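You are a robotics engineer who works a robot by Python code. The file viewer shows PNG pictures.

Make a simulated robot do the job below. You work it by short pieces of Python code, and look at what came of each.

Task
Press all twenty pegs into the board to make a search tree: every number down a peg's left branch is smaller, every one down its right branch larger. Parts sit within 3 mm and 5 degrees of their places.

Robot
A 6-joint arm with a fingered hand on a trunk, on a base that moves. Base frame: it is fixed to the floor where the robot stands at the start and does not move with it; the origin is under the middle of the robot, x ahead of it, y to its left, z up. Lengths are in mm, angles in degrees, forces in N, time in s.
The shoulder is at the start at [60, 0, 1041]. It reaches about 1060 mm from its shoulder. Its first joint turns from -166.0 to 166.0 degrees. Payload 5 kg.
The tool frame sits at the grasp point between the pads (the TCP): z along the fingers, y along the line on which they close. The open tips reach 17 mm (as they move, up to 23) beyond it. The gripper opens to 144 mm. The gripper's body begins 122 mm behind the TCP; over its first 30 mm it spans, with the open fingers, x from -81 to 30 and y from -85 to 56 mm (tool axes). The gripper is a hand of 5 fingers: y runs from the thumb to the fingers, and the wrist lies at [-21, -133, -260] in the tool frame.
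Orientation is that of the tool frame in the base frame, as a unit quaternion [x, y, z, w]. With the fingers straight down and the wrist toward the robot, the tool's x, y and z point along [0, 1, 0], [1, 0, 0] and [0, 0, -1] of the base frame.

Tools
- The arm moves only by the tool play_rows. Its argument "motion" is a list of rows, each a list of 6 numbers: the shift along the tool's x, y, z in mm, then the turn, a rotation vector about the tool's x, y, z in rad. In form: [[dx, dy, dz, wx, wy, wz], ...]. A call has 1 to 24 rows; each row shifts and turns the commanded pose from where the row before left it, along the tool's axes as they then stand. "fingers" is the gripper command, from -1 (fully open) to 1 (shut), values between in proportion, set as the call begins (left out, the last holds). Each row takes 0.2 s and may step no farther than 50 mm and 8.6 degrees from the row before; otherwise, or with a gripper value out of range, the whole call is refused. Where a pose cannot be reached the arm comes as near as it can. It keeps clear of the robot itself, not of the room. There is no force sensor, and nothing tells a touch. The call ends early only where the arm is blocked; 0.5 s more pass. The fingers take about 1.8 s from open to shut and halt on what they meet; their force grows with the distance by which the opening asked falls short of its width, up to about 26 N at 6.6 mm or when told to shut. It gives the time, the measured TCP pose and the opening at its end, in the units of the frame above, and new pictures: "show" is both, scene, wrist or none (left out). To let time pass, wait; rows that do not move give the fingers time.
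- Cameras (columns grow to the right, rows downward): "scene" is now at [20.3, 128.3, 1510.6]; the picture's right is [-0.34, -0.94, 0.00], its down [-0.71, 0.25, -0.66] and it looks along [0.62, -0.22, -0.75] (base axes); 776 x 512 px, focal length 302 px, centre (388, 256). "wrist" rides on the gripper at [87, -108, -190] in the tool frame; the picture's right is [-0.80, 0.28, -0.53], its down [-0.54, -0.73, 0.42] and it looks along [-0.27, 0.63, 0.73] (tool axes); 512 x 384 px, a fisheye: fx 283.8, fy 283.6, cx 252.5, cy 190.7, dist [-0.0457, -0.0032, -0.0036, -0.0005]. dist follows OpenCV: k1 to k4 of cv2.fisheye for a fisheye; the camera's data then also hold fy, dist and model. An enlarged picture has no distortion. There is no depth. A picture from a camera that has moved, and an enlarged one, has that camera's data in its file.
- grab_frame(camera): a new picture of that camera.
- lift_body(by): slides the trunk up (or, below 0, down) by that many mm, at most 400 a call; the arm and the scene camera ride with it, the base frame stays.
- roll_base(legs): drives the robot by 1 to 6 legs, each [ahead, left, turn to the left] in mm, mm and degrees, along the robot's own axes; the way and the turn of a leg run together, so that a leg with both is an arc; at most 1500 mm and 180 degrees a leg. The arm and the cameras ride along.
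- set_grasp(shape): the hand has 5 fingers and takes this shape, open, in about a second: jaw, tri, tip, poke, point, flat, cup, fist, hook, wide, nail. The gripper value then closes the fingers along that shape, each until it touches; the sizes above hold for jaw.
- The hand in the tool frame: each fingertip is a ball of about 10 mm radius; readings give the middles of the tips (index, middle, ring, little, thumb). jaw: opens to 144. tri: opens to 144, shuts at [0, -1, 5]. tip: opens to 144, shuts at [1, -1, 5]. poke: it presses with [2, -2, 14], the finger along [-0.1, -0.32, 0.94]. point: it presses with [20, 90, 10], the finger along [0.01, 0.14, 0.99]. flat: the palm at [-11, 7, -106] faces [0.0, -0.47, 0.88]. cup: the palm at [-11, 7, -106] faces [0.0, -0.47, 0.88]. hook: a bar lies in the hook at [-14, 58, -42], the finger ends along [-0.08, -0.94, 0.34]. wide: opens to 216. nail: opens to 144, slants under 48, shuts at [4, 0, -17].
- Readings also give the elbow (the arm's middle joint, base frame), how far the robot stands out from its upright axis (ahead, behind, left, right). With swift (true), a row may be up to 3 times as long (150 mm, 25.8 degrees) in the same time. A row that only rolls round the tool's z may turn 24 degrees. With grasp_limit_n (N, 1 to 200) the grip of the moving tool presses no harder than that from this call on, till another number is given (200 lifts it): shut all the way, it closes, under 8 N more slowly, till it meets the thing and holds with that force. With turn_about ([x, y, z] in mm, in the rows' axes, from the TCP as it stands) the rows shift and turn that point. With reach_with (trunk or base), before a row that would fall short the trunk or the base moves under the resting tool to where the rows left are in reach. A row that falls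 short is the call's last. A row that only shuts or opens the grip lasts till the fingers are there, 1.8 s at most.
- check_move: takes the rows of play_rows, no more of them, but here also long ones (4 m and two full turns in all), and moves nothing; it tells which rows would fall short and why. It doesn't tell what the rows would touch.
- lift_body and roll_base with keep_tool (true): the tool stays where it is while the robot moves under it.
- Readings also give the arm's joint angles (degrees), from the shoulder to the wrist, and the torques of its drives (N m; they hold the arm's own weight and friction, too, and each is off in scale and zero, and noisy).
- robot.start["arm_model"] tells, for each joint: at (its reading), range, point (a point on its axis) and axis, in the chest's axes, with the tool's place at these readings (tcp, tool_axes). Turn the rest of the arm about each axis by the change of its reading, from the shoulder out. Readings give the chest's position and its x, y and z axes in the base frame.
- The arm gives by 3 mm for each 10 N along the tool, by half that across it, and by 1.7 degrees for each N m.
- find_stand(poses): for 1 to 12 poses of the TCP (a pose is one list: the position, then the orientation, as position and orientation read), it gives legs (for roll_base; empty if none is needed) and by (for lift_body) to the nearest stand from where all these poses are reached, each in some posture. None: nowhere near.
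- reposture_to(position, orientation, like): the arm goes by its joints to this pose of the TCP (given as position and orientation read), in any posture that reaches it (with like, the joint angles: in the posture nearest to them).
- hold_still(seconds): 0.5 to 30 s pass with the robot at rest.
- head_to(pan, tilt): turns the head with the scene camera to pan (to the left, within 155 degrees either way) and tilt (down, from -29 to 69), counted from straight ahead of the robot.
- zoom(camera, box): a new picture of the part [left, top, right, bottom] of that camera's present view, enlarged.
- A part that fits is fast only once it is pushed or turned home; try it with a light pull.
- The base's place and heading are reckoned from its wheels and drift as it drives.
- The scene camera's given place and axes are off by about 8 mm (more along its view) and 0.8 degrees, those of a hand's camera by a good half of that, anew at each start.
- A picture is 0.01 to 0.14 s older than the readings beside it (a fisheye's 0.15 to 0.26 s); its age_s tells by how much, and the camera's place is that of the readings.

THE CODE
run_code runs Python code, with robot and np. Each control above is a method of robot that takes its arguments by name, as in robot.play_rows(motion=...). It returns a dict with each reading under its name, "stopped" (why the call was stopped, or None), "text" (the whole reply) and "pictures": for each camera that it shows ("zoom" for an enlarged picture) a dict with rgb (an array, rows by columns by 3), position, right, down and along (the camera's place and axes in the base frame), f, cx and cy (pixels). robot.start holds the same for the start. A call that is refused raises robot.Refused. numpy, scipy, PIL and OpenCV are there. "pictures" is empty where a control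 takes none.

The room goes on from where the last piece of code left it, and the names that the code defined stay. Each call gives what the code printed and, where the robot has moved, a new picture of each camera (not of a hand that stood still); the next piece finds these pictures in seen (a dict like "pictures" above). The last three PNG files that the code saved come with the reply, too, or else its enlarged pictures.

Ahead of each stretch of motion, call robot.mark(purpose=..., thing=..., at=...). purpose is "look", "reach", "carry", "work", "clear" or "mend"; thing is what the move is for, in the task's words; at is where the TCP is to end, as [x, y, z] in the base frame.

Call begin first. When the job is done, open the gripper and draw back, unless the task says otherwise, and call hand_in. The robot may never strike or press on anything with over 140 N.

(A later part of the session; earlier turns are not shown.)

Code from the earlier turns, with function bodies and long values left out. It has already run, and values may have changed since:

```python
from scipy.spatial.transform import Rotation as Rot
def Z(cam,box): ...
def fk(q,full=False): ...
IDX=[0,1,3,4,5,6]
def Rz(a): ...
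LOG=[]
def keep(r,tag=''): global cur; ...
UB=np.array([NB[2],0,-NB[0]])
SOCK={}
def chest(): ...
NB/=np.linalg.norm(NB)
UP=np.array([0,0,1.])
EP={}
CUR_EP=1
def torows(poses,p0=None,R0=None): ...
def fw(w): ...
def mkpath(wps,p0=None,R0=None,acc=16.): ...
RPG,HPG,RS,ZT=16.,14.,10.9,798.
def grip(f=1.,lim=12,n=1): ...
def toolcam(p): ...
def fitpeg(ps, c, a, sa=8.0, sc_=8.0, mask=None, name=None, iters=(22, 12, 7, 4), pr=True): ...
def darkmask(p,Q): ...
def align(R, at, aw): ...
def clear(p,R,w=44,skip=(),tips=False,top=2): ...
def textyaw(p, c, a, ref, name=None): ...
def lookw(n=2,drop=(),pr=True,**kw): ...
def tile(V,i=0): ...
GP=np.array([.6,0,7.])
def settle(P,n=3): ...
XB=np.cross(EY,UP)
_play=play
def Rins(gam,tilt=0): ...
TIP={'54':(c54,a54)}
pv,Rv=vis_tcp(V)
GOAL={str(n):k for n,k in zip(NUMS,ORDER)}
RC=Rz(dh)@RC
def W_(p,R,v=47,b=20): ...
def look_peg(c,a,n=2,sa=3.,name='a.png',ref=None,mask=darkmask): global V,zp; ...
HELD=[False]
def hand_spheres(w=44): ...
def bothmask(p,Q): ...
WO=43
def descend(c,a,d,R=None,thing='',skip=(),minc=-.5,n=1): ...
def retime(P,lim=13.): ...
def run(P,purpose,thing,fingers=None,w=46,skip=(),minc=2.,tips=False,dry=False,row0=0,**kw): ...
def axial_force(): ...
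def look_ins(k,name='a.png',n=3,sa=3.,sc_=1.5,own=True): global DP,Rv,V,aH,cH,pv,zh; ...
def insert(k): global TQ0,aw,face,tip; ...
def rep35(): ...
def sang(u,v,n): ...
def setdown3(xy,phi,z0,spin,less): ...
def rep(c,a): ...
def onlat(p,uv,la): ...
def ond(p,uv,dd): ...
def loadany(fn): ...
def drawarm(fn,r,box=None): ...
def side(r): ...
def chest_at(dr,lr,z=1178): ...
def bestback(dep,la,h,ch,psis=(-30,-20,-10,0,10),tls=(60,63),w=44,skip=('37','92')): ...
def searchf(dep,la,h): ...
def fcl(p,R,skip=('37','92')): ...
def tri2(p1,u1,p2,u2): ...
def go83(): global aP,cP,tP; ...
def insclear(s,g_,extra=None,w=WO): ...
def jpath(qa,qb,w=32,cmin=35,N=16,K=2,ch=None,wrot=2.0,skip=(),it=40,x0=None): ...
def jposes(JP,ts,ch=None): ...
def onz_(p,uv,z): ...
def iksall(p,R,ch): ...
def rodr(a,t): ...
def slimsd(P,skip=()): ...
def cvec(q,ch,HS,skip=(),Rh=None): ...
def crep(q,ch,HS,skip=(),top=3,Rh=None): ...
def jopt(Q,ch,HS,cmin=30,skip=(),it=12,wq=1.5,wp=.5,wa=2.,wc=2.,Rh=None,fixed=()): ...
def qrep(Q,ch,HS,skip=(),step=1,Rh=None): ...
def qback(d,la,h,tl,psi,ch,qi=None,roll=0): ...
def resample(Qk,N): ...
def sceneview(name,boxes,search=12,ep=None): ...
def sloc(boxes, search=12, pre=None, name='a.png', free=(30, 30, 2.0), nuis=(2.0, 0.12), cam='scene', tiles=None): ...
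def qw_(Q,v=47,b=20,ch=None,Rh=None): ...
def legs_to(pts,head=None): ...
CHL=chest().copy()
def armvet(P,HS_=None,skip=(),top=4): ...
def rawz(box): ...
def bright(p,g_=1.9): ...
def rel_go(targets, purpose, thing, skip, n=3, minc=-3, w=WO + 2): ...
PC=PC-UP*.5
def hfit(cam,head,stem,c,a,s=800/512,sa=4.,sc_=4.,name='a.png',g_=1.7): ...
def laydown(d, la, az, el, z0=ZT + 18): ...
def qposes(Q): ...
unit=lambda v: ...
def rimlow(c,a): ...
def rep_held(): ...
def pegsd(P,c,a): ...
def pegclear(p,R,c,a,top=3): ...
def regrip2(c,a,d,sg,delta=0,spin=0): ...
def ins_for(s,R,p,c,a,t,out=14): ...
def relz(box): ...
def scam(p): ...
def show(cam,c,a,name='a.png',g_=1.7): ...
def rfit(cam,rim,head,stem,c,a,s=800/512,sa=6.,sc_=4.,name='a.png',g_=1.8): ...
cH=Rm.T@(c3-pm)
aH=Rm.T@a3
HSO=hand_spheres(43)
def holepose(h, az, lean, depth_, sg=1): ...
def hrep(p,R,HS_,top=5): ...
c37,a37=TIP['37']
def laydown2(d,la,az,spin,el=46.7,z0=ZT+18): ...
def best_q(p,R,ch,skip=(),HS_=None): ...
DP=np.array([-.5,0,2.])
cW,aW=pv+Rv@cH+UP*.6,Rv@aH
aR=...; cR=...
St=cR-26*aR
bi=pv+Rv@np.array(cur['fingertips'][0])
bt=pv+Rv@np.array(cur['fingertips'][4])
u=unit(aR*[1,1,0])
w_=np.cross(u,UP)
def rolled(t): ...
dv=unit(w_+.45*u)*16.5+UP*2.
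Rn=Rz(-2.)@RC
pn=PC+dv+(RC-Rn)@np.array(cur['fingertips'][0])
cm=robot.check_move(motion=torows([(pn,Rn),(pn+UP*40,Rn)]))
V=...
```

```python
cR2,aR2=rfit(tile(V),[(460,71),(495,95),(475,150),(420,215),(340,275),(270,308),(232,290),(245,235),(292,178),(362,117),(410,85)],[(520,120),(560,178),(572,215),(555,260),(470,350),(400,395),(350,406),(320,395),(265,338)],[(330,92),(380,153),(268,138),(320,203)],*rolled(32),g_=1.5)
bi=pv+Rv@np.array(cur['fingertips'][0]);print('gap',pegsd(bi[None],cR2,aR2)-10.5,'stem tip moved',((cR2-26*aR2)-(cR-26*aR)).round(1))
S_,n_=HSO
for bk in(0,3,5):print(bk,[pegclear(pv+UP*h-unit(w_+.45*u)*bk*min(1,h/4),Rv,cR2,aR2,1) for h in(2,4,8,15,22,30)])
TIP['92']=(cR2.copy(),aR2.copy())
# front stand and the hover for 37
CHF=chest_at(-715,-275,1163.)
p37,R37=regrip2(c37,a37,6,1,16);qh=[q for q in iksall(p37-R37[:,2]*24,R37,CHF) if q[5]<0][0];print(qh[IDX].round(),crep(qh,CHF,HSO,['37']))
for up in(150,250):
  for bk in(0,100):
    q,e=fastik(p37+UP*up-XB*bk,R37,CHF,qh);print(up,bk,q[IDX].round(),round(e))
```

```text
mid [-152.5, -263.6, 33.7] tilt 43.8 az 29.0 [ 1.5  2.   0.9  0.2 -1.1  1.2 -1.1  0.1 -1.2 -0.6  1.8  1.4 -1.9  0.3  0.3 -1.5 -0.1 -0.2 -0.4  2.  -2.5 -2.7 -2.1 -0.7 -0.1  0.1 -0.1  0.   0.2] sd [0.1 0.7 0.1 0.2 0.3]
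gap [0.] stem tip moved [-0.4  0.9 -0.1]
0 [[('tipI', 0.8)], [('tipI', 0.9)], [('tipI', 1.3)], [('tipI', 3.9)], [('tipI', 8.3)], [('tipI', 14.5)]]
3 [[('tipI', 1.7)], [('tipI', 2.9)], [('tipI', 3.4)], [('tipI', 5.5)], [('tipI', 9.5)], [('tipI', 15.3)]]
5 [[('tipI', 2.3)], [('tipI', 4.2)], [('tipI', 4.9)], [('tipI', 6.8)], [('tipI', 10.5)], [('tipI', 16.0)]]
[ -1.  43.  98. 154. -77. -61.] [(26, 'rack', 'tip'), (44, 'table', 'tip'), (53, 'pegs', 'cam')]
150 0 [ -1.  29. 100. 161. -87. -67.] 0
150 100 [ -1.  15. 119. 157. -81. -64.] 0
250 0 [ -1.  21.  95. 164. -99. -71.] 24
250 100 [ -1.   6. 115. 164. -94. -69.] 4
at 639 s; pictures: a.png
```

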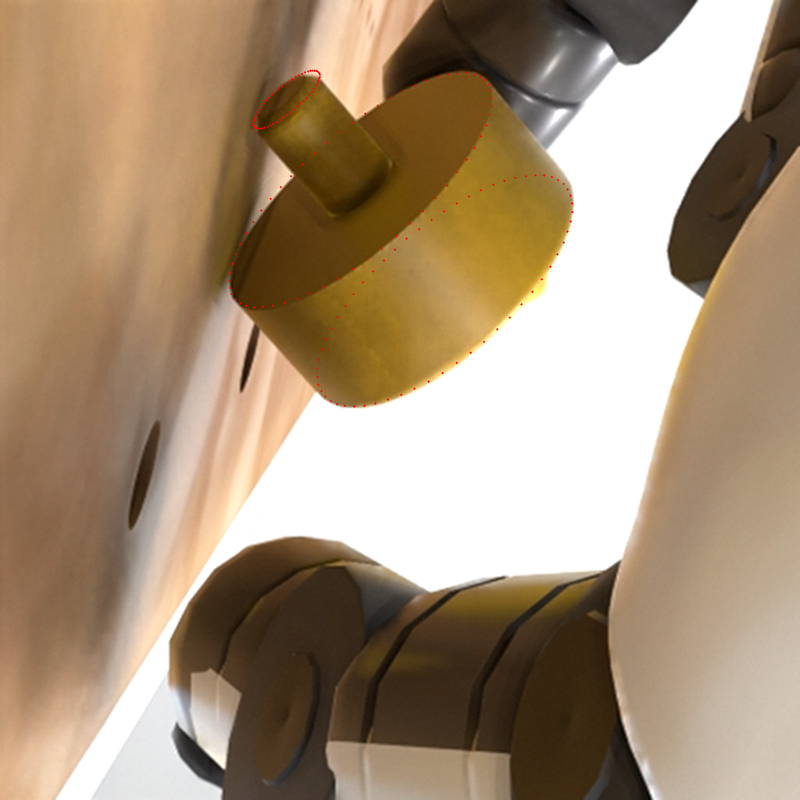

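```python
r0=[r for t,r in LOG if r.get('head pan, tilt',[0])[0]<-70 and 'scene' in r.get('pictures',{})][0];p0_=r0['pictures']['scene']
print('far table leg foot',dlh(onz_(p0_,(675,418),0)),'second table legs',dlh(onz_(p0_,(515,218),0)),dlh(onz_(p0_,(668,242),0)))
qc=np.array(cur['joint angles'],float);back=-unit(w_+.45*u)*4
p1=PC+back+UP*40;q1,e=fastik(p1+DP,RC,CHL,qc)
p92,R92=regrip2(cR2,aR2,6,1,0);q92=[q for q in iksall(p92-R92[:,2]*24,R92,CHF) if q[5]<0][0];print(q92[IDX].round())
qTr=np.array([118,18,0,128,-55,-66,-28.]);qrep(resample([q1,qTr],6),CHL,HSO)
```

```text
far table leg foot [-2036.5, -795.9, -800.1] second table legs [-1320.9, -2027.2, -800.1] [-2375.1, -2024.4, -800.1]
[ 24.  38. 119. -95. -74. -11.]
[-161.0, -266.0, 74.0] tilt 61 [135.0, 41.0, 126.0, -36.0, -73.0, -36.0] [(23, 't92', 'tip'), (41, 'rack', 'tip'), (47, 'rack', 'cam')]
[-128.0, -292.0, 110.0] tilt 62 [132.0, 37.0, 126.0, -40.0, -71.0, -34.0] [(47, 't92', 'tip'), (50, 'pegs', 'idx'), (55, 'pegs', 'back')]
[-93.0, -314.0, 146.0] tilt 64 [128.0, 32.0, 127.0, -44.0, -70.0, -33.0] [(43, 'pegs', 'idx'), (46, 'pegs', 'iPIP'), (71, 'board', 'idx')]
[-55.0, -330.0, 181.0] tilt 66 [125.0, 27.0, 127.0, -47.0, -69.0, -31.0] [(35, 'pegs', 'idx'), (35, 'pegs', 'iPIP'), (63, 'board', 'idx')]
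[-17.0, -342.0, 214.0] tilt 68 [121.0, 23.0, 128.0, -51.0, -67.0, -30.0] [(22, 'pegs', 'iPIP'), (25, 'pegs', 'idx'), (50, 'board', 'iPIP')]
[22.0, -349.0, 247.0] tilt 69 [118.0, 18.0, 128.0, -55.0, -66.0, -28.0] [(9, 'pegs', 'iPIP'), (13, 'pegs', 'idx'), (37, 'board', 'iPIP')]
at 639 s; pictures: none, as the robot has not moved
```

```python
qTr=np.array([133,24,0,124,-62,-68,-24.]);Qx=resample([q1,qTr],4);qrep(Qx,CHL,HSO)
W=[(PC+back+UP*3.5,RC,4,2),(PC+back+UP*16,RC,10,5),(p1,RC,28,15)]+qw_(Qx[2:],40,20)
cm=robot.check_move(motion=torows([(w[0],w[1]) for w in W]));print(cm['text'][:100])
if 'every row' in cm['text']:
    P=retime(mkpath(W,acc=10.));armvet(P,HSO,['92']);run(P,'clear','peg 92',w=44,skip=['92'],minc=-2)
```

```text
[-161.0, -266.0, 74.0] tilt 61 [135.0, 41.0, 126.0, -36.0, -73.0, -36.0] [(23, 't92', 'tip'), (41, 'rack', 'tip'), (47, 'rack', 'cam')]
[-144.0, -284.0, 121.0] tilt 62 [134.0, 35.0, 125.0, -45.0, -71.0, -32.0] [(59, 't92', 'tip'), (70, 'pegs', 'idx'), (74, 'pegs', 'back')]
[-128.0, -295.0, 164.0] tilt 64 [134.0, 30.0, 125.0, -53.0, -70.0, -28.0] [(83, 'pegs', 'idx'), (85, 'pegs', 'iPIP'), (102, 't92', 'tip')]
[-114.0, -299.0, 204.0] tilt 65 [133.0, 24.0, 124.0, -62.0, -68.0, -24.0] [(95, 'pegs', 'iPIP'), (95, 'pegs', 'idx'), (116, 'sill', 'shoulder')]
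every row is in reach
fingertips at the last pose, as now bent (base frame): [[525.0, 5.0, 1000.0], 
arm+hand [(3.8, 'rack', 'tip', 0), (9.4, 'rack', 'cam', 0), (21.8, 'table', 'tip', 0), (27.4, 'table', 'cam', 0)]
10 rows; ik err 0.0 max dq [0. 4. 1. 6. 1. 3.] min|J6| 68 end [133.  24. 124. -62. -68. -24.] 
   clear [(9.4, 'rack', 'cam', 0), (27.4, 'table', 'cam', 0), (52.5, 'sLRRL', 'idx', 1), (77.0, 'sLRRR', 'iPIP', 4)]
t 641.0 pos [ 486.    14.5 1005.5] err [-1.4  2.2  2.5] ang 0.34 open 44.7 q [133.  24. 124. -62. -68. -24.] chest z 1162.7
at 641 s; pictures: scene, wrist
```

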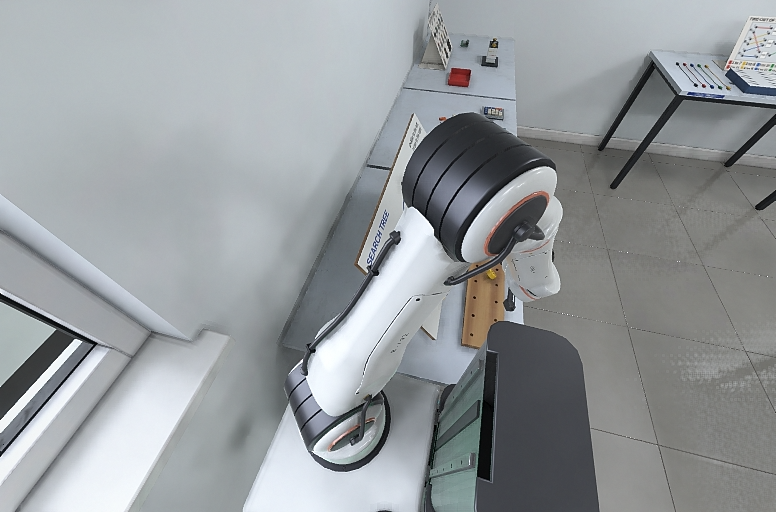

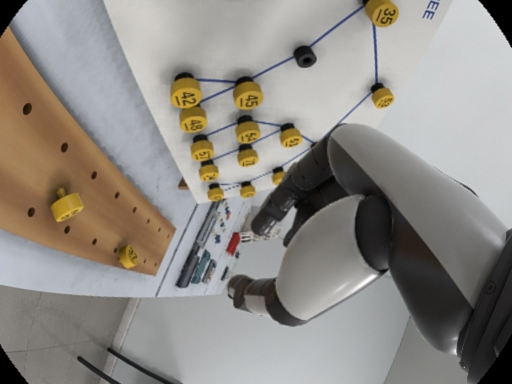

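```python
V=lookw(2,first=((40,180,95,235),(105,232,152,279)))
cc,aa=fitpeg(tile(V,0),*TIP['92'],sa=4,sc_=2,name='a.png');print(dlh(cc-7*aa),sang(-XB,aa,UP));TIP['92']=(cc,aa)
h=cur['robot x, y, heading'][2]+EP[CUR_EP][2];b=chest()*[1,1,0];L=[]
for d_,l_ in[(-25,440),(-490,440),(-715,-280)]:
    X=D3(d_,l_,0)*[1,1,0];v=Rz(-h)@(X-b);L.append([round(float(v[0]),1),round(float(v[1]),1),0]);b=X
print(h,L);mark('reach','peg 92',PC+b-chest()*[1,1,0])
r=keep(robot.roll_base(legs=L));print(r['stopped'],dlh(chest()),r['robot x, y, heading'])
```

```text
pnp 22 rms 0.50 [-0.53, -0.82, -1.52, 0.15, -0.13, -0.16] sd [0.18, 0.14, 0.24, 0.02, 0.03, 0.02]
vis [ 485.4   12.  1004.1] DP [-2.  -0.3  1.2] dR [-0.12, -0.03, -0.24] ['hf5', 'hf6', 'hf9', 'hf10', 'hb4', 'hb5', 'hb6', 'hb7', 'hf7', 'hb8', 'hb9', 'hb10', 'qRLL', 'qRLR', 'qRRR', 'qRL', 'qLRR', 'qRRRL', 'qRLRR', 'qRLLR', 'qLRRR', 'qLRRL']
peg face [441.8  39.  839.4] mid [445.7  41.7 834.3] axis [-0.56, -0.387, 0.733] n 116 rms 0.49 sd [0.02, 0.26, 0.23, 0.11, 0.12]
[-152.0, -262.7, 34.2] 32.6457189453553
-0.3353350412112746 [[-119.9, 168.0, 0], [-464.6, -18.7, 0], [-195.8, -728.5, 0]]
None [-716.6, -292.0, 364.6] [-107.9, -7.0, -0.6]
at 649 s; pictures: scene, wrist, a.png
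```

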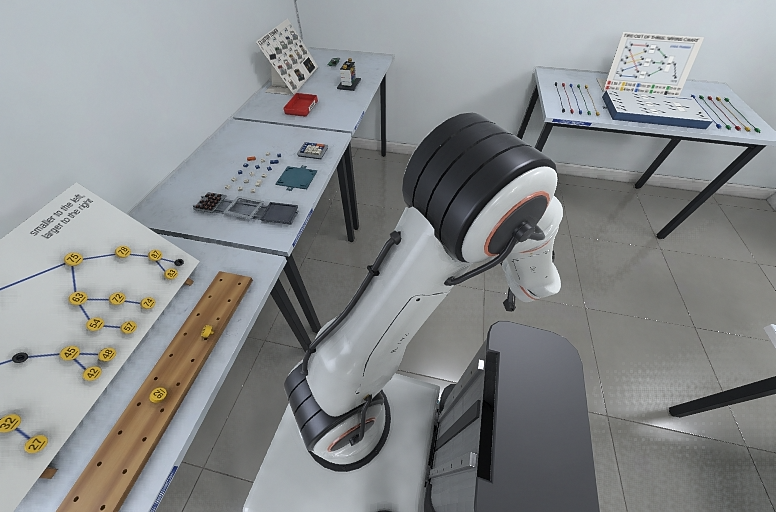

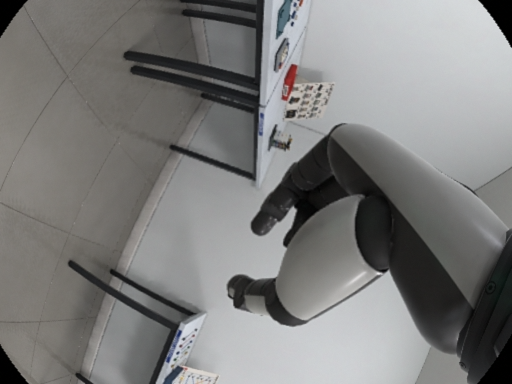

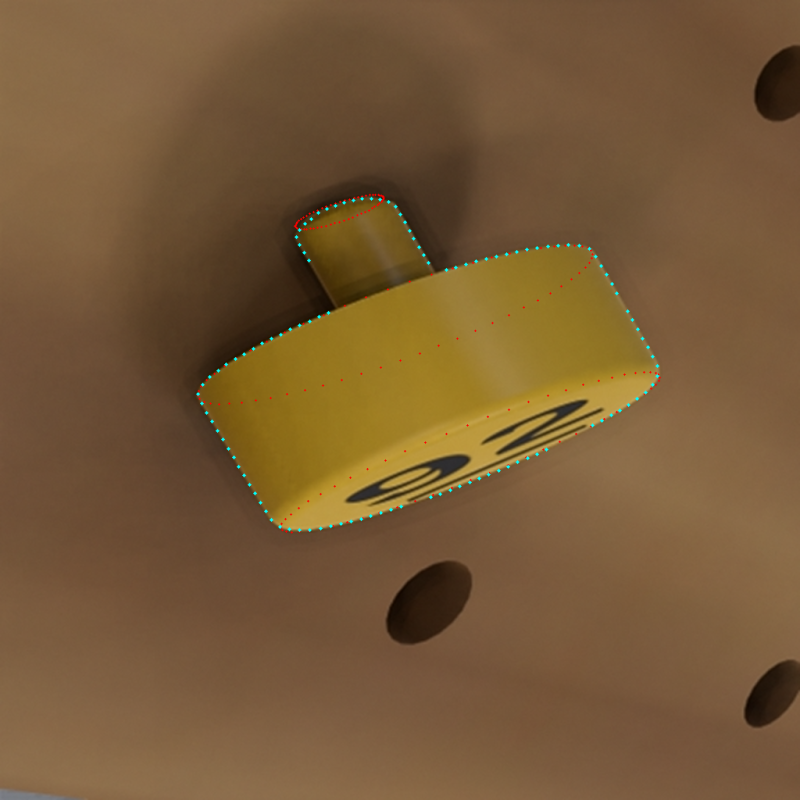

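```python
c0=chest().copy();xs,ts_=sloc([[55,225,200,345],[130,260,270,360],[0,335,190,500]],search=22)
anchor(xs,c0);print(EP[CUR_EP],dlh(chest()),cur['chest axes'][0]);DP=np.zeros(3)
s2=scam(Z('scene',[136,381,180,411]));c92,a92=fitpeg(s2,*TIP['92'],sa=4,sc_=3,name='b.png');upS=unit(np.cross(a92,np.cross(UP,a92)));b,im=textyaw(s2,c92,a92,upS);print(dlh(c92-7*a92),sang(-XB,a92,UP),'text',b)
T92=Rot.from_rotvec(a92*np.radians(b[1])).as_matrix()@upS
T_=fk(np.array(cur['joint angles']));print('fk vs reading',T_[:3,3]+chest()-PC,np.degrees(Rot.from_matrix(T_[:3,:3]@RC.T).as_rotvec()))
```

```text
34 marks, shift/turn [-3.47, 4.12, -0.86] sd [2.27, 2.48, 0.13] rest [-0.02, 0.02, 0.66, 0.04, 0.01, -0.0] res med 0.08 max 0.61
[-3.4  2.4 -0.9] [-710.1, -287.6, 364.6] [0.9999, -0.01, 0.0012]
peg face [440.5  38.2 840.7] mid [444.5  40.9 835.5] axis [-0.563, -0.384, 0.732] n 110 rms 0.35 sd [0.54, 0.05, 0.72, 0.29, 1.13]
[-153.3, -263.5, 35.4] 32.29018671649707 text (np.float64(8.480877428673246), np.float64(45.541270371265114), np.float64(15.463883532881406))
fk vs reading [13.8 -5.1  1.1] [ 0.1 -0.   1.4]
at 649 s; pictures: b.png
```

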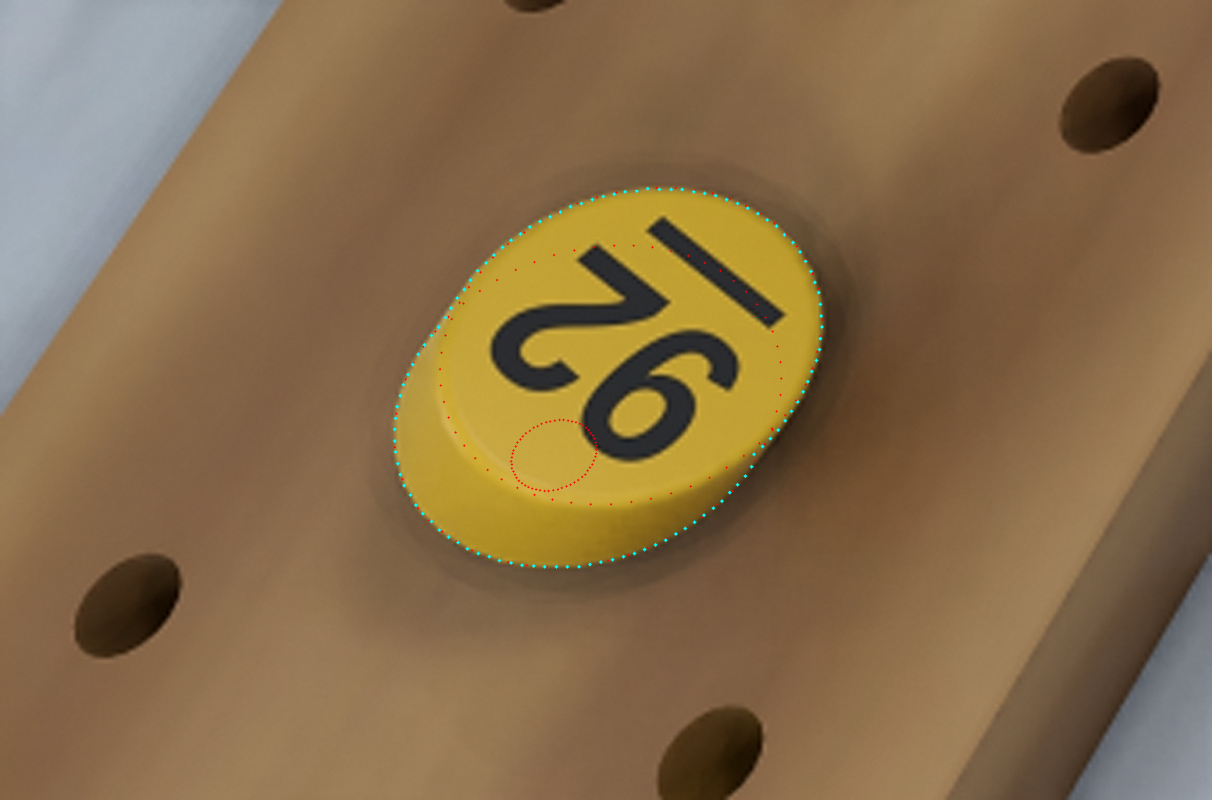

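```python
TIP['92']=(c92-UP*1.3,a92);c92=TIP['92'][0];HELD[0]=False;HSO=hand_spheres(44);CHF=chest().copy();RhF=Rz(-1.4)
p92,R92=regrip2(c92,a92,6.5,1,0,-5);pi_,Ri_=ins_for('RRRR',R92,p92,c92,a92,T92);print('gam',sang(UB,Ri_[:,1],NB),[x for x in clear(pi_,Ri_,44,skip=['RRRR'],top=5)],[round((p92+R92@np.array(t))[2]-ZT-18,1) for t in([-.2,31.3,5],[-.3,-33.5,4])])
ph=p92+a92*24;qh,e=fastik(RhF.T@(ph-CHF)+CHF,RhF.T@R92,CHF,[24,38,0,119,-95,-74,-11]);q2,e=fastik(RhF.T@(ph+a92*35-CHF)+CHF,RhF.T@R92,CHF,qh)
qc=np.array(cur['joint angles'],float);Qx=jopt(resample([qc,q2],12),CHF,HSO,cmin=70,it=6,Rh=RhF);qrep(Qx,CHF,HSO,Rh=RhF)
DP=np.array([0,0,2.5])
W=qw_(Qx[2:-1:2],47,25,Rh=RhF)+[W_(ph+a92*35,R92,45,22),W_(ph,R92,22,0)]
cm=robot.check_move(motion=torows([(w[0],w[1]) for w in W]));print(cm['text'][:100])
if 'every row' in cm['text']:
    P=settle(retime(mkpath(W)));run(P,'reach','peg 92',w=WO+2,minc=5)
    cP,aP,tP=look_peg(c92,a92,n=3);print(dlh(cP-7*aP),np.degrees(np.arccos(aP[2])),sang(-XB,aP,UP))
```

```text
gam 39.4587296287349 [(6.6, 'sRRR', 'iDIP'), (9.5, 'board', 'tip'), (11.4, 'sRRRL', 'tip'), (24.1, 'gusR', 'tip'), (52.8, 'rack', 'tIP')] [np.float64(20.4), np.float64(17.3)]
[-928.0, -847.0, 204.0] tilt 65 [133.0, 24.0, 124.0, -62.0, -68.0, -24.0] [(460, 'table', 'shoulder'), (492, 'rack', 'shoulder'), (503, 't37', 'shoulder')]
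[-848.0, -813.0, 183.0] tilt 60 [131.0, 21.0, 130.0, -70.0, -71.0, -22.0] [(460, 'table', 'shoulder'), (492, 'rack', 'shoulder'), (503, 't37', 'shoulder')]
[-768.0, -775.0, 163.0] tilt 56 [128.0, 19.0, 135.0, -77.0, -74.0, -19.0] [(460, 'table', 'shoulder'), (481, 'table', 'iPIP'), (484, 'table', 'idx')]
[-689.0, -734.0, 146.0] tilt 52 [124.0, 19.0, 138.0, -83.0, -76.0, -17.0] [(412, 'table', 'iDIP'), (414, 'table', 'iPIP'), (460, 'table', 'shoulder')]
[-613.0, -689.0, 132.0] tilt 48 [117.0, 19.0, 141.0, -89.0, -78.0, -15.0] [(342, 'table', 'nail'), (354, 'table', 'iPIP'), (390, 'rack', 'iDIP')]
[-541.0, -639.0, 120.0] tilt 45 [108.0, 20.0, 142.0, -93.0, -79.0, -13.0] [(276, 'table', 'nail'), (301, 'table', 'iPIP'), (322, 'rack', 'nail')]
[-474.0, -586.0, 111.0] tilt 44 [96.0, 21.0, 142.0, -96.0, -80.0, -11.0] [(218, 'table', 'nail'), (255, 'table', 'iPIP'), (262, 'rack', 'nail')]
[-413.0, -529.0, 104.0] tilt 43 [83.0, 23.0, 141.0, -98.0, -81.0, -10.0] [(169, 'table', 'tip'), (209, 'rack', 'tip'), (213, 'table', 'mid')]
[-355.0, -470.0, 98.0] tilt 42 [67.0, 26.0, 138.0, -98.0, -82.0, -9.0] [(125, 'table', 'tip'), (159, 't37', 'tip'), (163, 'rack', 'tip')]
[-300.0, -410.0, 92.0] tilt 43 [52.0, 28.0, 134.0, -98.0, -81.0, -8.0] [(82, 'table', 'tip'), (101, 't37', 'tip'), (106, 'rack', 'tip')]
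[-245.0, -349.0, 86.0] tilt 43 [37.0, 31.0, 128.0, -97.0, -80.0, -7.0] [(60, 'rack', 'tip'), (69, 't37', 'tip'), (69, 'table', 'tip')]
[-188.0, -286.0, 80.0] tilt 43 [24.0, 34.0, 122.0, -96.0, -78.0, -6.0] [(39, 't92', 'tip'), (46, 'rack', 'tip'), (64, 'table', 'tip')]
every row is in reach
fingertips at the last pose, as now bent (base frame): [[418.0, 62.0, 853.0], 
27 rows; ik err 0.0 max dq [9. 3. 4. 4. 2. 1.] min|J6| 68 end [ 23.  39. 118. -94. -76.  -8.] 
   clear [(12.1, 't92', 'tip', 23), (31.6, 'rack', 'idx', 23), (49.6, 'table', 'idx', 23), (71.4, 't37', 'tip', 19)]
t 653.9 pos [429.9  31.5 856.5] err [2.8 2.5 1.3] ang 0.28 open 44.7 q [ 21.  39. 118. -94. -76.  -8.] chest z 1164.7
t 655.2 pos [429.4  29.  856.6] err [2.3 0.  1.4] ang 0.40 open 44.7 q [ 21.  38. 118. -94. -76.  -8.] chest z 1164.7
pnp 9 rms 0.20 [2.37, 2.19, -1.01, 0.01, -0.01, 0.02] sd [0.31, 0.19, 0.32, 0.06, 0.06, 0.05]
vis [430.6  29.6 856.4] DP [3.5 0.6 1.2] dR [0.07, 0.04, -0.26] ['hb3', 'hf4', 'hf5', 'hb5', 'hb6', 'hf6', 'hf3', 'qLLR', 'qLL']
peg face [441.9  38.5 838.9] mid [445.8  41.4 833.9] axis [-0.558, -0.412, 0.721] n 71 rms 0.43 sd [0.16, 0.27, 0.13, 0.48, 1.02]
text vs tool y [  8.8 -39.3  15.6]
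[-152.0, -263.0, 33.8] 43.898601498991134 34.47770464497455
at 655 s; pictures: scene, wrist, a.png
```

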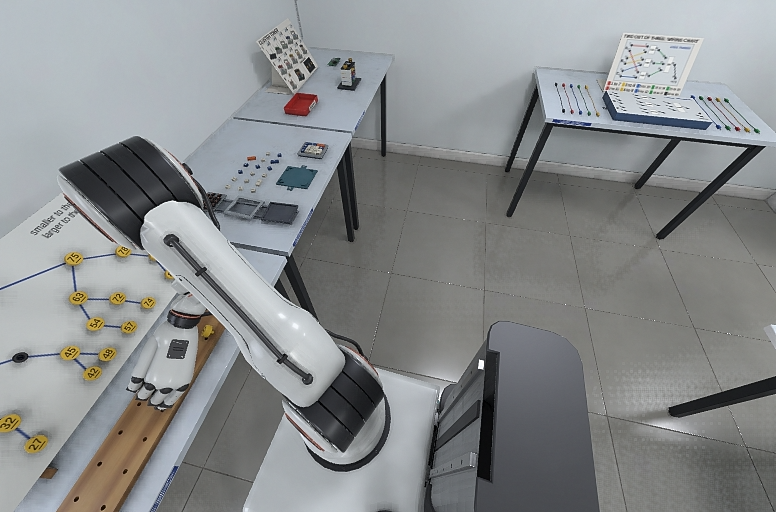

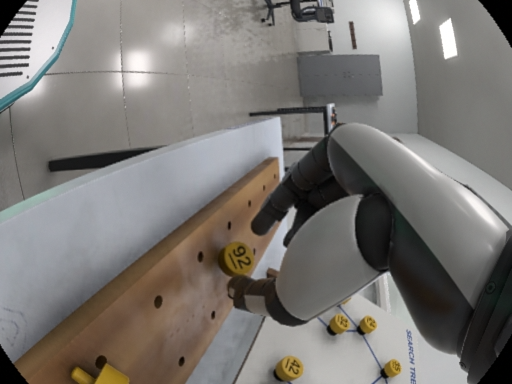

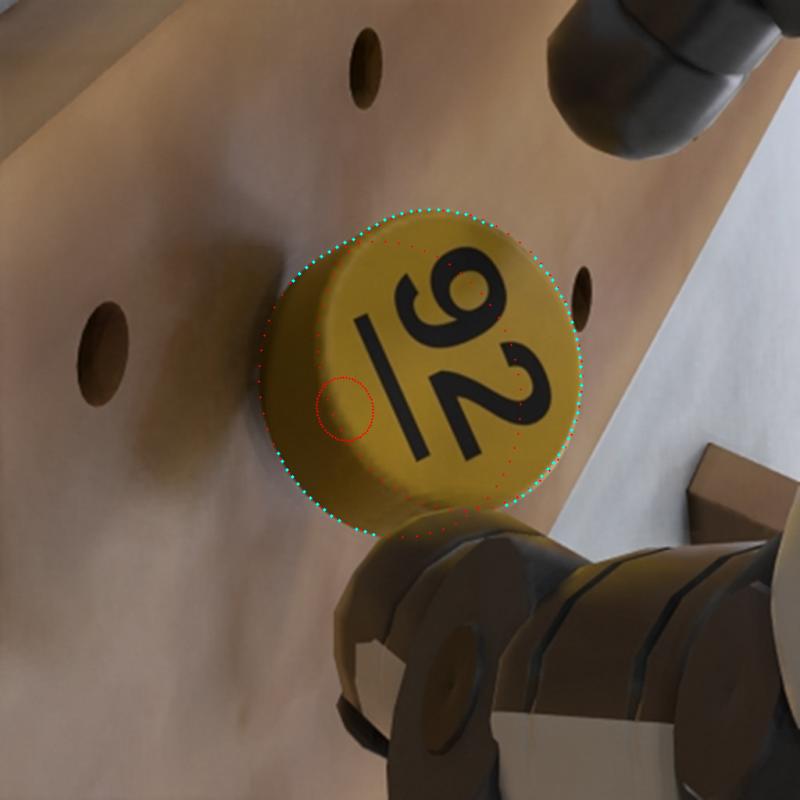

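```python
aG=unit(a92*.5+aP*.5);cG=cP-7*aP+7*aG;Rg=align(Rv,np.array([0,0,-1.]),aG)
descend(cG,aG,6.,Rg,'peg 92',['92'],n=2)
zh=toolcam(Z('wrist',[200,200,305,305]));c_,a_=fitpeg(zh,GP-[0,0,6.],np.array([0,0,-1.]),mask=darkmask,name='a.png',sa=2,sc_=2,iters=(14,8,4))
if np.linalg.norm((c_-7*a_)[:2]-GP[:2])<2.5 and -.8<c_[2]<3.5:
    r=grip(1.,12,2);print(r['fingertips'][0][1]-r['fingertips'][4][1])
    z=Z('wrist',[200,200,305,305]);cH,aH=fitpeg(toolcam(z),c_,a_,mask=bothmask,name='b.png',sa=2,sc_=1.5,iters=(14,8,4))
    print('text',textyaw(toolcam(z),cH,aH,np.array([0,1.,0]))[0])
```

```text
5 rows; ik err 0.0 max dq [1. 2. 2. 0. 1. 0.] min|J6| 76 end [ 21.  43. 115. -93. -76.  -9.] 
   clear [(14.2, 'rack', 'thumb', 2), (32.2, 'table', 'thumb', 2), (78.3, 't37', 'heel', 2)]
t 656.3 pos [439.2  36.4 839.2] err [ 1.  -1.4  0.3] ang 0.40 open 44.7 q [ 20.  42. 116. -93. -76.  -9.] chest z 1164.7
peg face [-1.7  0.9  2.6] mid [-1.7  1.   9.6] axis [0.001, -0.014, -1.0] n 58 rms 0.40 sd [0.16, 0.2, 0.32, 0.58, 0.71]
at 656 s; pictures: scene, wrist, a.png
```

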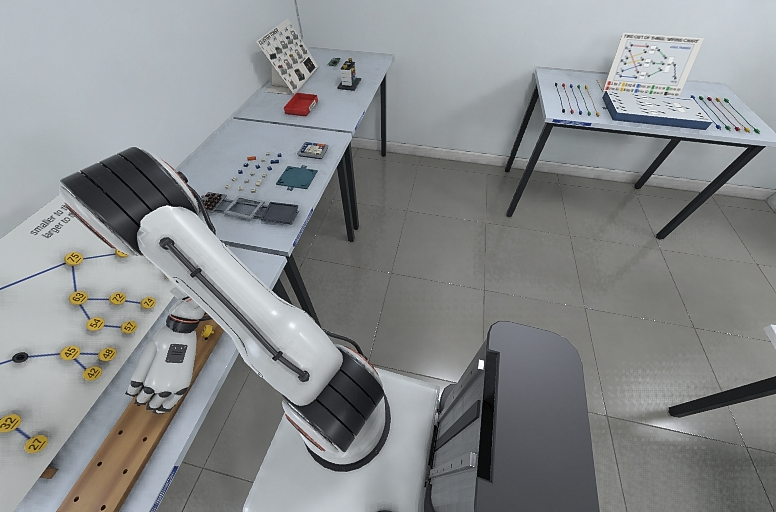

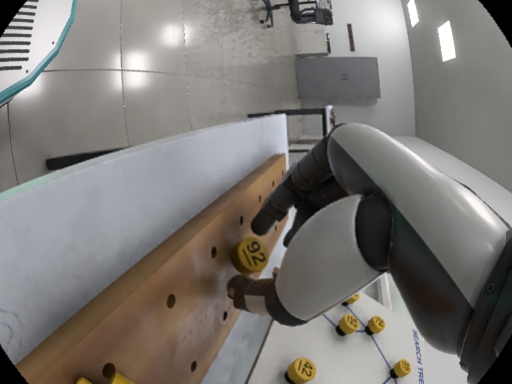

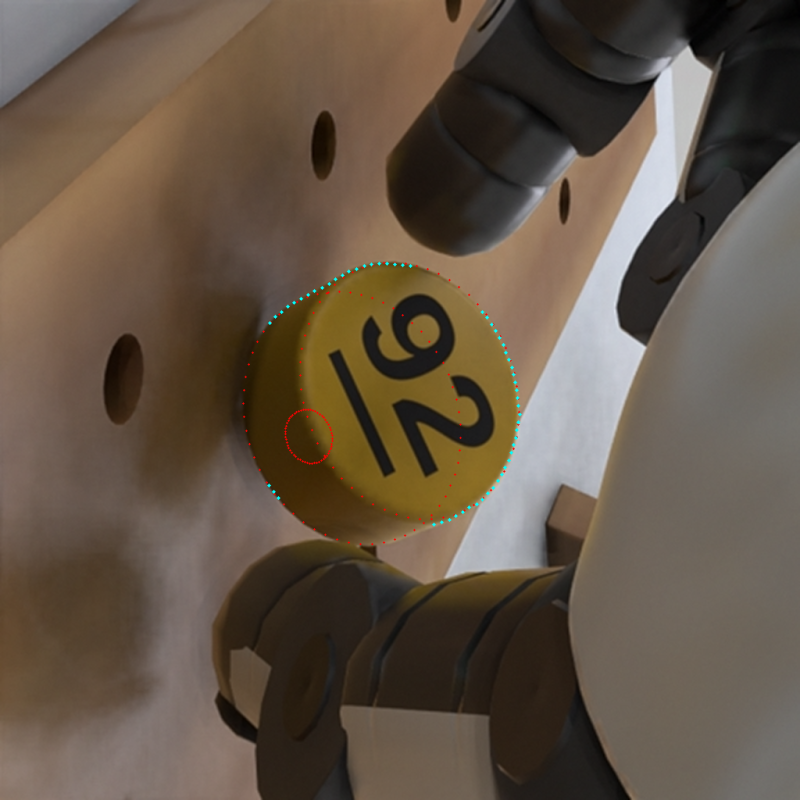

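```python
run(settle([(PC+RC@np.array([-2.,.5,1.8]),RC)],1),'reach','peg 92',w=WO+2,skip=['92'],minc=-1)
r=grip(1.,12,2);print(r['fingertips'][0][1]-r['fingertips'][4][1])
z=Z('wrist',[200,200,305,305]);cH,aH=fitpeg(toolcam(z),GP-[0,0,6.],a_,mask=bothmask,name='b.png',sa=2,sc_=1.5,iters=(14,8,4))
b=textyaw(toolcam(z),cH,aH,np.array([0,1.,0]))[0];print('text',b)
```

```text
2 rows; ik err 0.0 max dq [1. 1. 1. 0. 0. 1.] min|J6| 76 end [ 21.  43. 115. -93. -76.  -8.] 
   clear [(14.3, 'rack', 'thumb', 0), (32.3, 'table', 'thumb', 0), (78.6, 't37', 'heel', 0)]
t 657.0 pos [441.7  39.2 839.1] err [ 1.4 -0.4  0.1] ang 0.42 open 44.7 q [ 20.  42. 116. -92. -76.  -9.] chest z 1164.7
t 658.9 open 27.1 tips [-0.1, 21.2, 4.1] [-0.1, -25.5, 3.9] err [ 1.5 -0.5  0.1] None
46.7
peg face [ 1.1 -0.4 -0.4] mid [ 1.2 -0.3  6.6] axis [-0.006, -0.006, -1.0] n 44 rms 0.33 sd [0.19, 0.27, 0.38, 0.69, 0.87]
text (np.float64(8.616834635239524), np.float64(-39.2207824914253), np.float64(15.650529996633436))
at 659 s; pictures: scene, wrist, b.png
```

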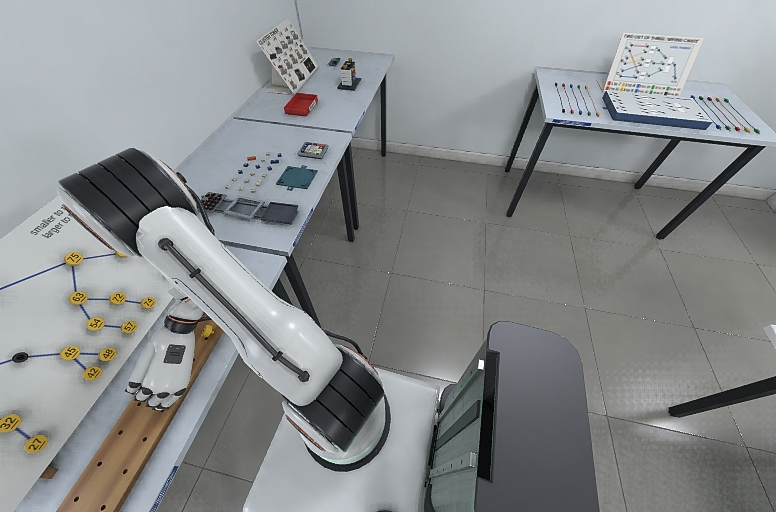

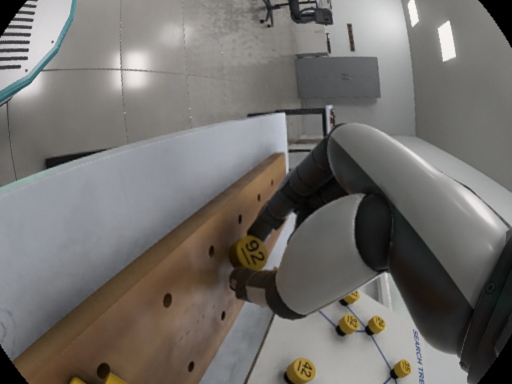

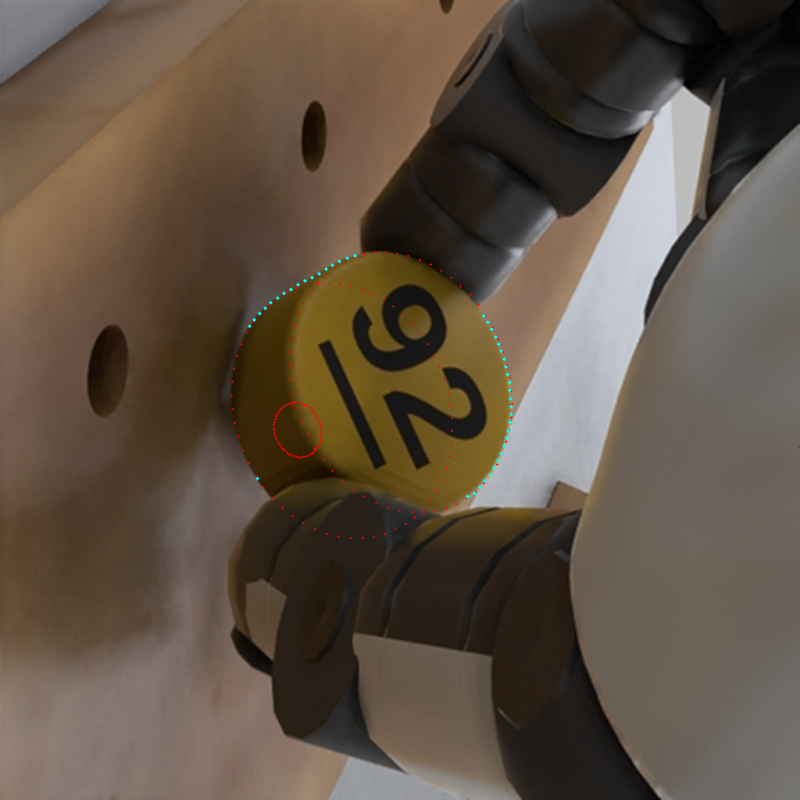

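```python
TIP.pop('92');HELD[0]=True;s='RRRR';gam=39.5;print(GOAL['92'],GOAL['37'])
DP=np.array([2.,0,1.5]);R=Rins(gam);pI=SOCK[s]+NB*34-R@cH
P=settle(retime(mkpath([(PC+UP*14+aG*3,RC,9,3),(PC+UP*62+aG*8,RC,30,20),W_(pI+NB*42,R,47,28),W_(pI,R,22,0)])));armvet(P,hand_spheres(32))
run(P,'carry','peg 92',w=32,minc=5,row0=3)
tip,face,aw=look_ins(s);TQ0=np.array(cur['joint torques'])
```

```text
RRRR LR
arm+hand [(-6.0, 'pegs', 'peg', 15), (10.2, 'rack', 'peg', 0), (22.0, 'board', 'peg', 15), (28.2, 'table', 'peg', 0)]
16 rows; ik err 0.0 max dq [5. 4. 3. 5. 3. 4.] min|J6| 78 end [ 48.  59.  91. -49. -92.  25.] 
   clear [(8.0, 'sRRRR', 'peg', 12), (15.4, 'sRRRL', 'tip', 12), (21.3, 'sRRR', 'nail', 12), (62.9, 'rack', 'peg', 0)]
t 663.5 pos [ 588.4 -310.3  899.4] err [ 0.9 -2.1  0.4] ang 0.27 open 27.1 q [ 46.  59.  91. -49. -92.  25.] chest z 1164.0
peg face [ 1.4 -0.7 -1.1] mid [ 1.5 -0.9  5.9] axis [-0.017, 0.017, -1.0] n 62 rms 0.18 sd [0.13, 0.18, 0.32, 0.5, 0.71]
16 marks; stem tip (left,up,out) [-3.3, -3.9, 8.9] face [-3.41, -3.22, 34.94] lean [-0.2, 1.5] DP [ 0.3 -3.4 -0.6] torq [ -0.3 -34.   -9.2   1.8  -1.5  -0. ]
at 664 s; pictures: scene, wrist, a.png
```

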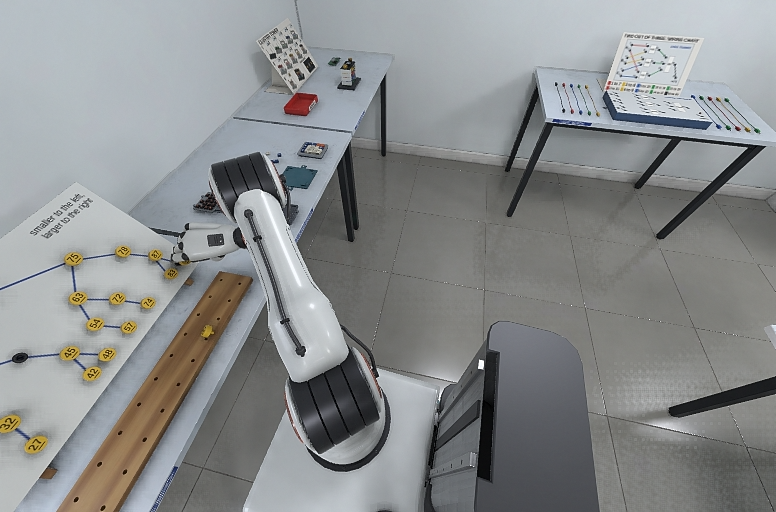

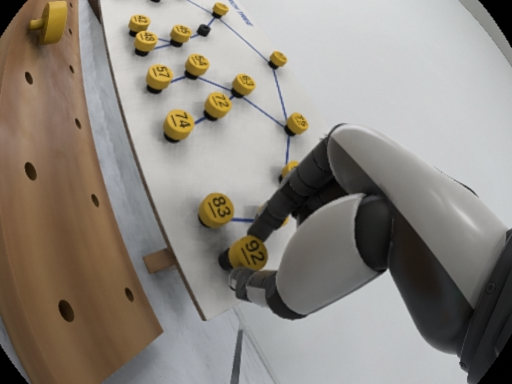

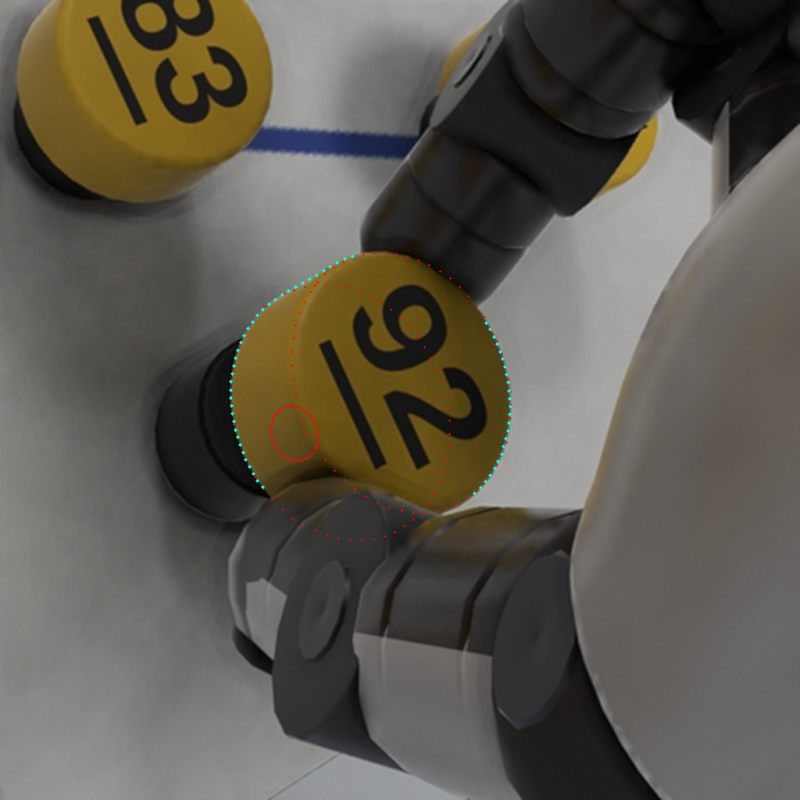

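```python
insert('92')
```

```text
5 rows; ik err 0.0 max dq [1. 1. 0. 1. 0. 1.] min|J6| 92 end [ 47.  60.  91. -48. -93.  24.] 
   clear [(14.0, 'sRRRL', 'tip', 1), (19.3, 'sRRR', 'iDIP', 1), (23.7, 'board', 'tip', 1)]
t 664.6 pos [ 593.6 -307.   898.2] err [ 0.7 -1.8 -0.2] ang 0.40 open 27.1 q [ 46.  59.  92. -47. -93.  24.] chest z 1164.0
peg face [ 1.4 -0.7 -1. ] mid [ 1.5 -0.8  6. ] axis [-0.016, 0.019, -1.0] n 64 rms 0.19 sd [0.13, 0.18, 0.32, 0.49, 0.69]
16 marks; stem tip (left,up,out) [0.98, 0.1, 3.64] face [1.17, 0.35, 29.69] lean [0.4, 0.5] DP [ 1.  -1.7 -0. ] torq [ -0.3 -33.4  -9.4   1.8  -1.7   0. ]
5 rows; ik err 0.0 max dq [1. 0. 1. 1. 0. 0.] min|J6| 92 end [ 47.  61.  90. -48. -92.  24.] 
   clear [(12.1, 'sRRR', 'iDIP', 3), (12.4, 'sRRRL', 'tip', 3), (15.3, 'board', 'tip', 3)]
t 665.7 pos [ 598.5 -307.8  893.8] err [-0.9 -1.8  0.3] ang 0.41 open 27.2 q [ 45.  60.  90. -47. -93.  24.] chest z 1164.0
peg face [ 1.4 -0.8 -1.2] mid [ 1.5 -0.9  5.8] axis [-0.028, 0.019, -0.999] n 64 rms 0.17 sd [0.13, 0.18, 0.32, 0.49, 0.67]
17 marks; stem tip (left,up,out) [0.12, -0.32, -1.32] face [0.05, 0.12, 24.73] lean [-0.1, 1.0] DP [-1.4 -1.8  1.8] torq [ -1.2 -34.   -9.3   1.8  -1.6   0.1]
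entry force 0.7
Traceback (most recent call last):
  File "code358", line 1, in <module>
    insert('92')
    ~~~~~~^^^^^^
RuntimeError: not entered
at 666 s; pictures: scene, wrist, a.png
```

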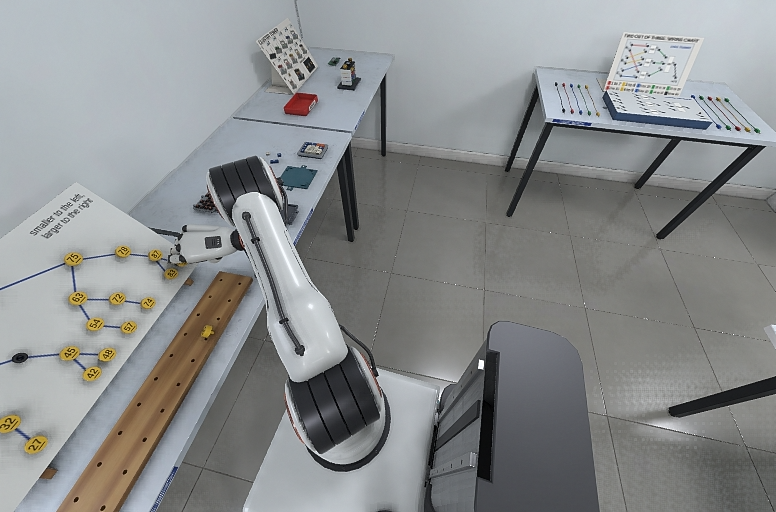

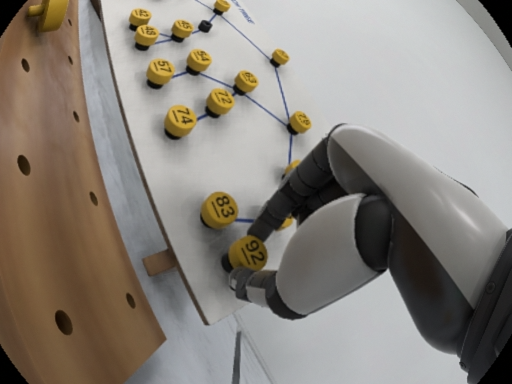

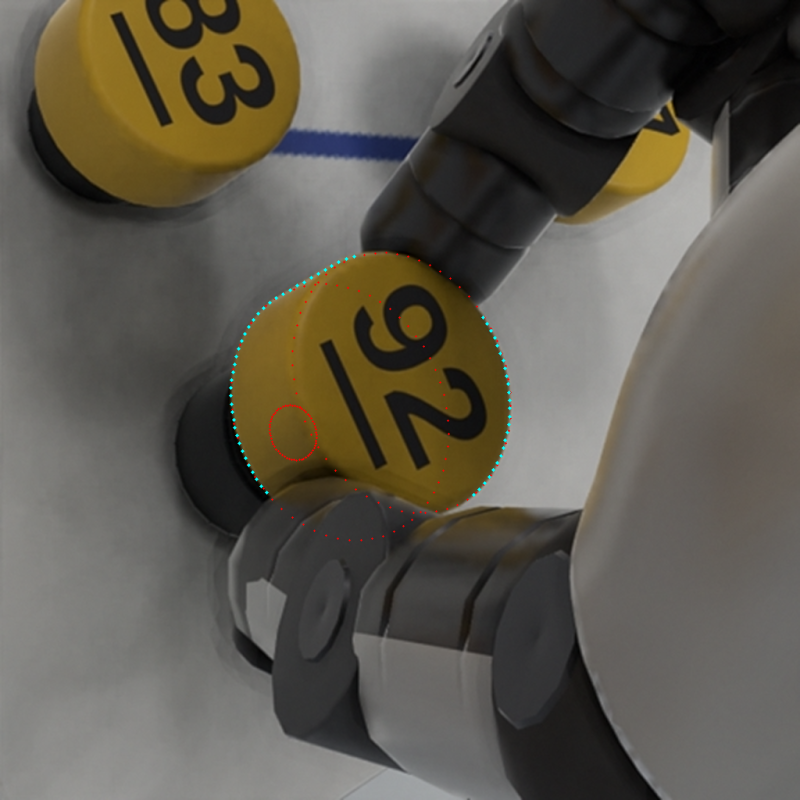

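```python
run(settle([(PC-NB*1.6+UB*.1,RC),(PC-NB*3.2+UB*.2,RC)],1),'work','peg 92',w=32,skip=[s],minc=-1)
tip,face,aw=look_ins(s,own=False);F=axial_force();print('entry force %.1f'%F)
if tip[2]<-2.2 and F<9 and np.abs(np.degrees(aw[:2])).max()<5:press('92')
```

```text
3 rows; ik err 0.0 max dq [1. 0. 0. 1. 0. 0.] min|J6| 92 end [ 47.  61.  90. -48. -92.  24.] 
   clear [(11.8, 'sRRR', 'iDIP', 1), (12.6, 'sRRRL', 'tip', 0), (15.1, 'board', 'tip', 1)]
t 666.4 pos [ 601.5 -307.1  893.4] err [-0.7 -1.2  1.6] ang 0.41 open 27.2 q [ 45.  61.  90. -47. -92.  24.] chest z 1164.0
peg face [ 1.4 -0.8 -1.4] mid [ 1.4 -0.9  5.6] axis [-0.009, 0.021, -1.0] n 62 rms 0.16 sd [0.13, 0.18, 0.32, 0.49, 0.72]
17 marks; stem tip (left,up,out) [0.19, -0.32, -3.74] face [0.58, -0.14, 22.31] lean [0.9, 0.4] DP [-2.2 -1.3  1.7] torq [ -1.8 -33.7  -9.1   1.7  -1.6   0. ]
entry force 0.6
8 rows; ik err 0.0 max dq [1. 0. 1. 0. 0. 0.] min|J6| 91 end [ 46.  62.  87. -47. -91.  24.] 
   clear [(1.7, 'board', 'tip', 4), (5.1, 'sRRR', 'iDIP', 4), (10.7, 'sRRRL', 'iDIP', 4)]
t 668.1 pos [ 607.6 -307.1  888.5] err [-6.1 -1.3  4.7] ang 0.31 open 28.2 q [ 45.  62.  88. -47. -92.  24.] chest z 1162.7
peg face [ 1.3 -1.3 -3.5] mid [ 1.5 -1.4  3.5] axis [-0.024, 0.013, -1.0] n 62 rms 0.18 sd [0.14, 0.19, 0.33, 0.5, 0.69]
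16 marks; stem tip (left,up,out) [0.15, -0.33, -11.88] face [0.06, -0.1, 14.17] lean [-0.2, 0.5] DP [-5.1 -1.3  4.2] torq [ -5.2 -31.7 -10.5   2.2  -0.3  -0.2]
seat RRRR face out 13.96 [0.09, -0.02] n 62 rms 0.27
press force 12.7
text -0.2
at 668 s; pictures: scene, wrist, a.png
```

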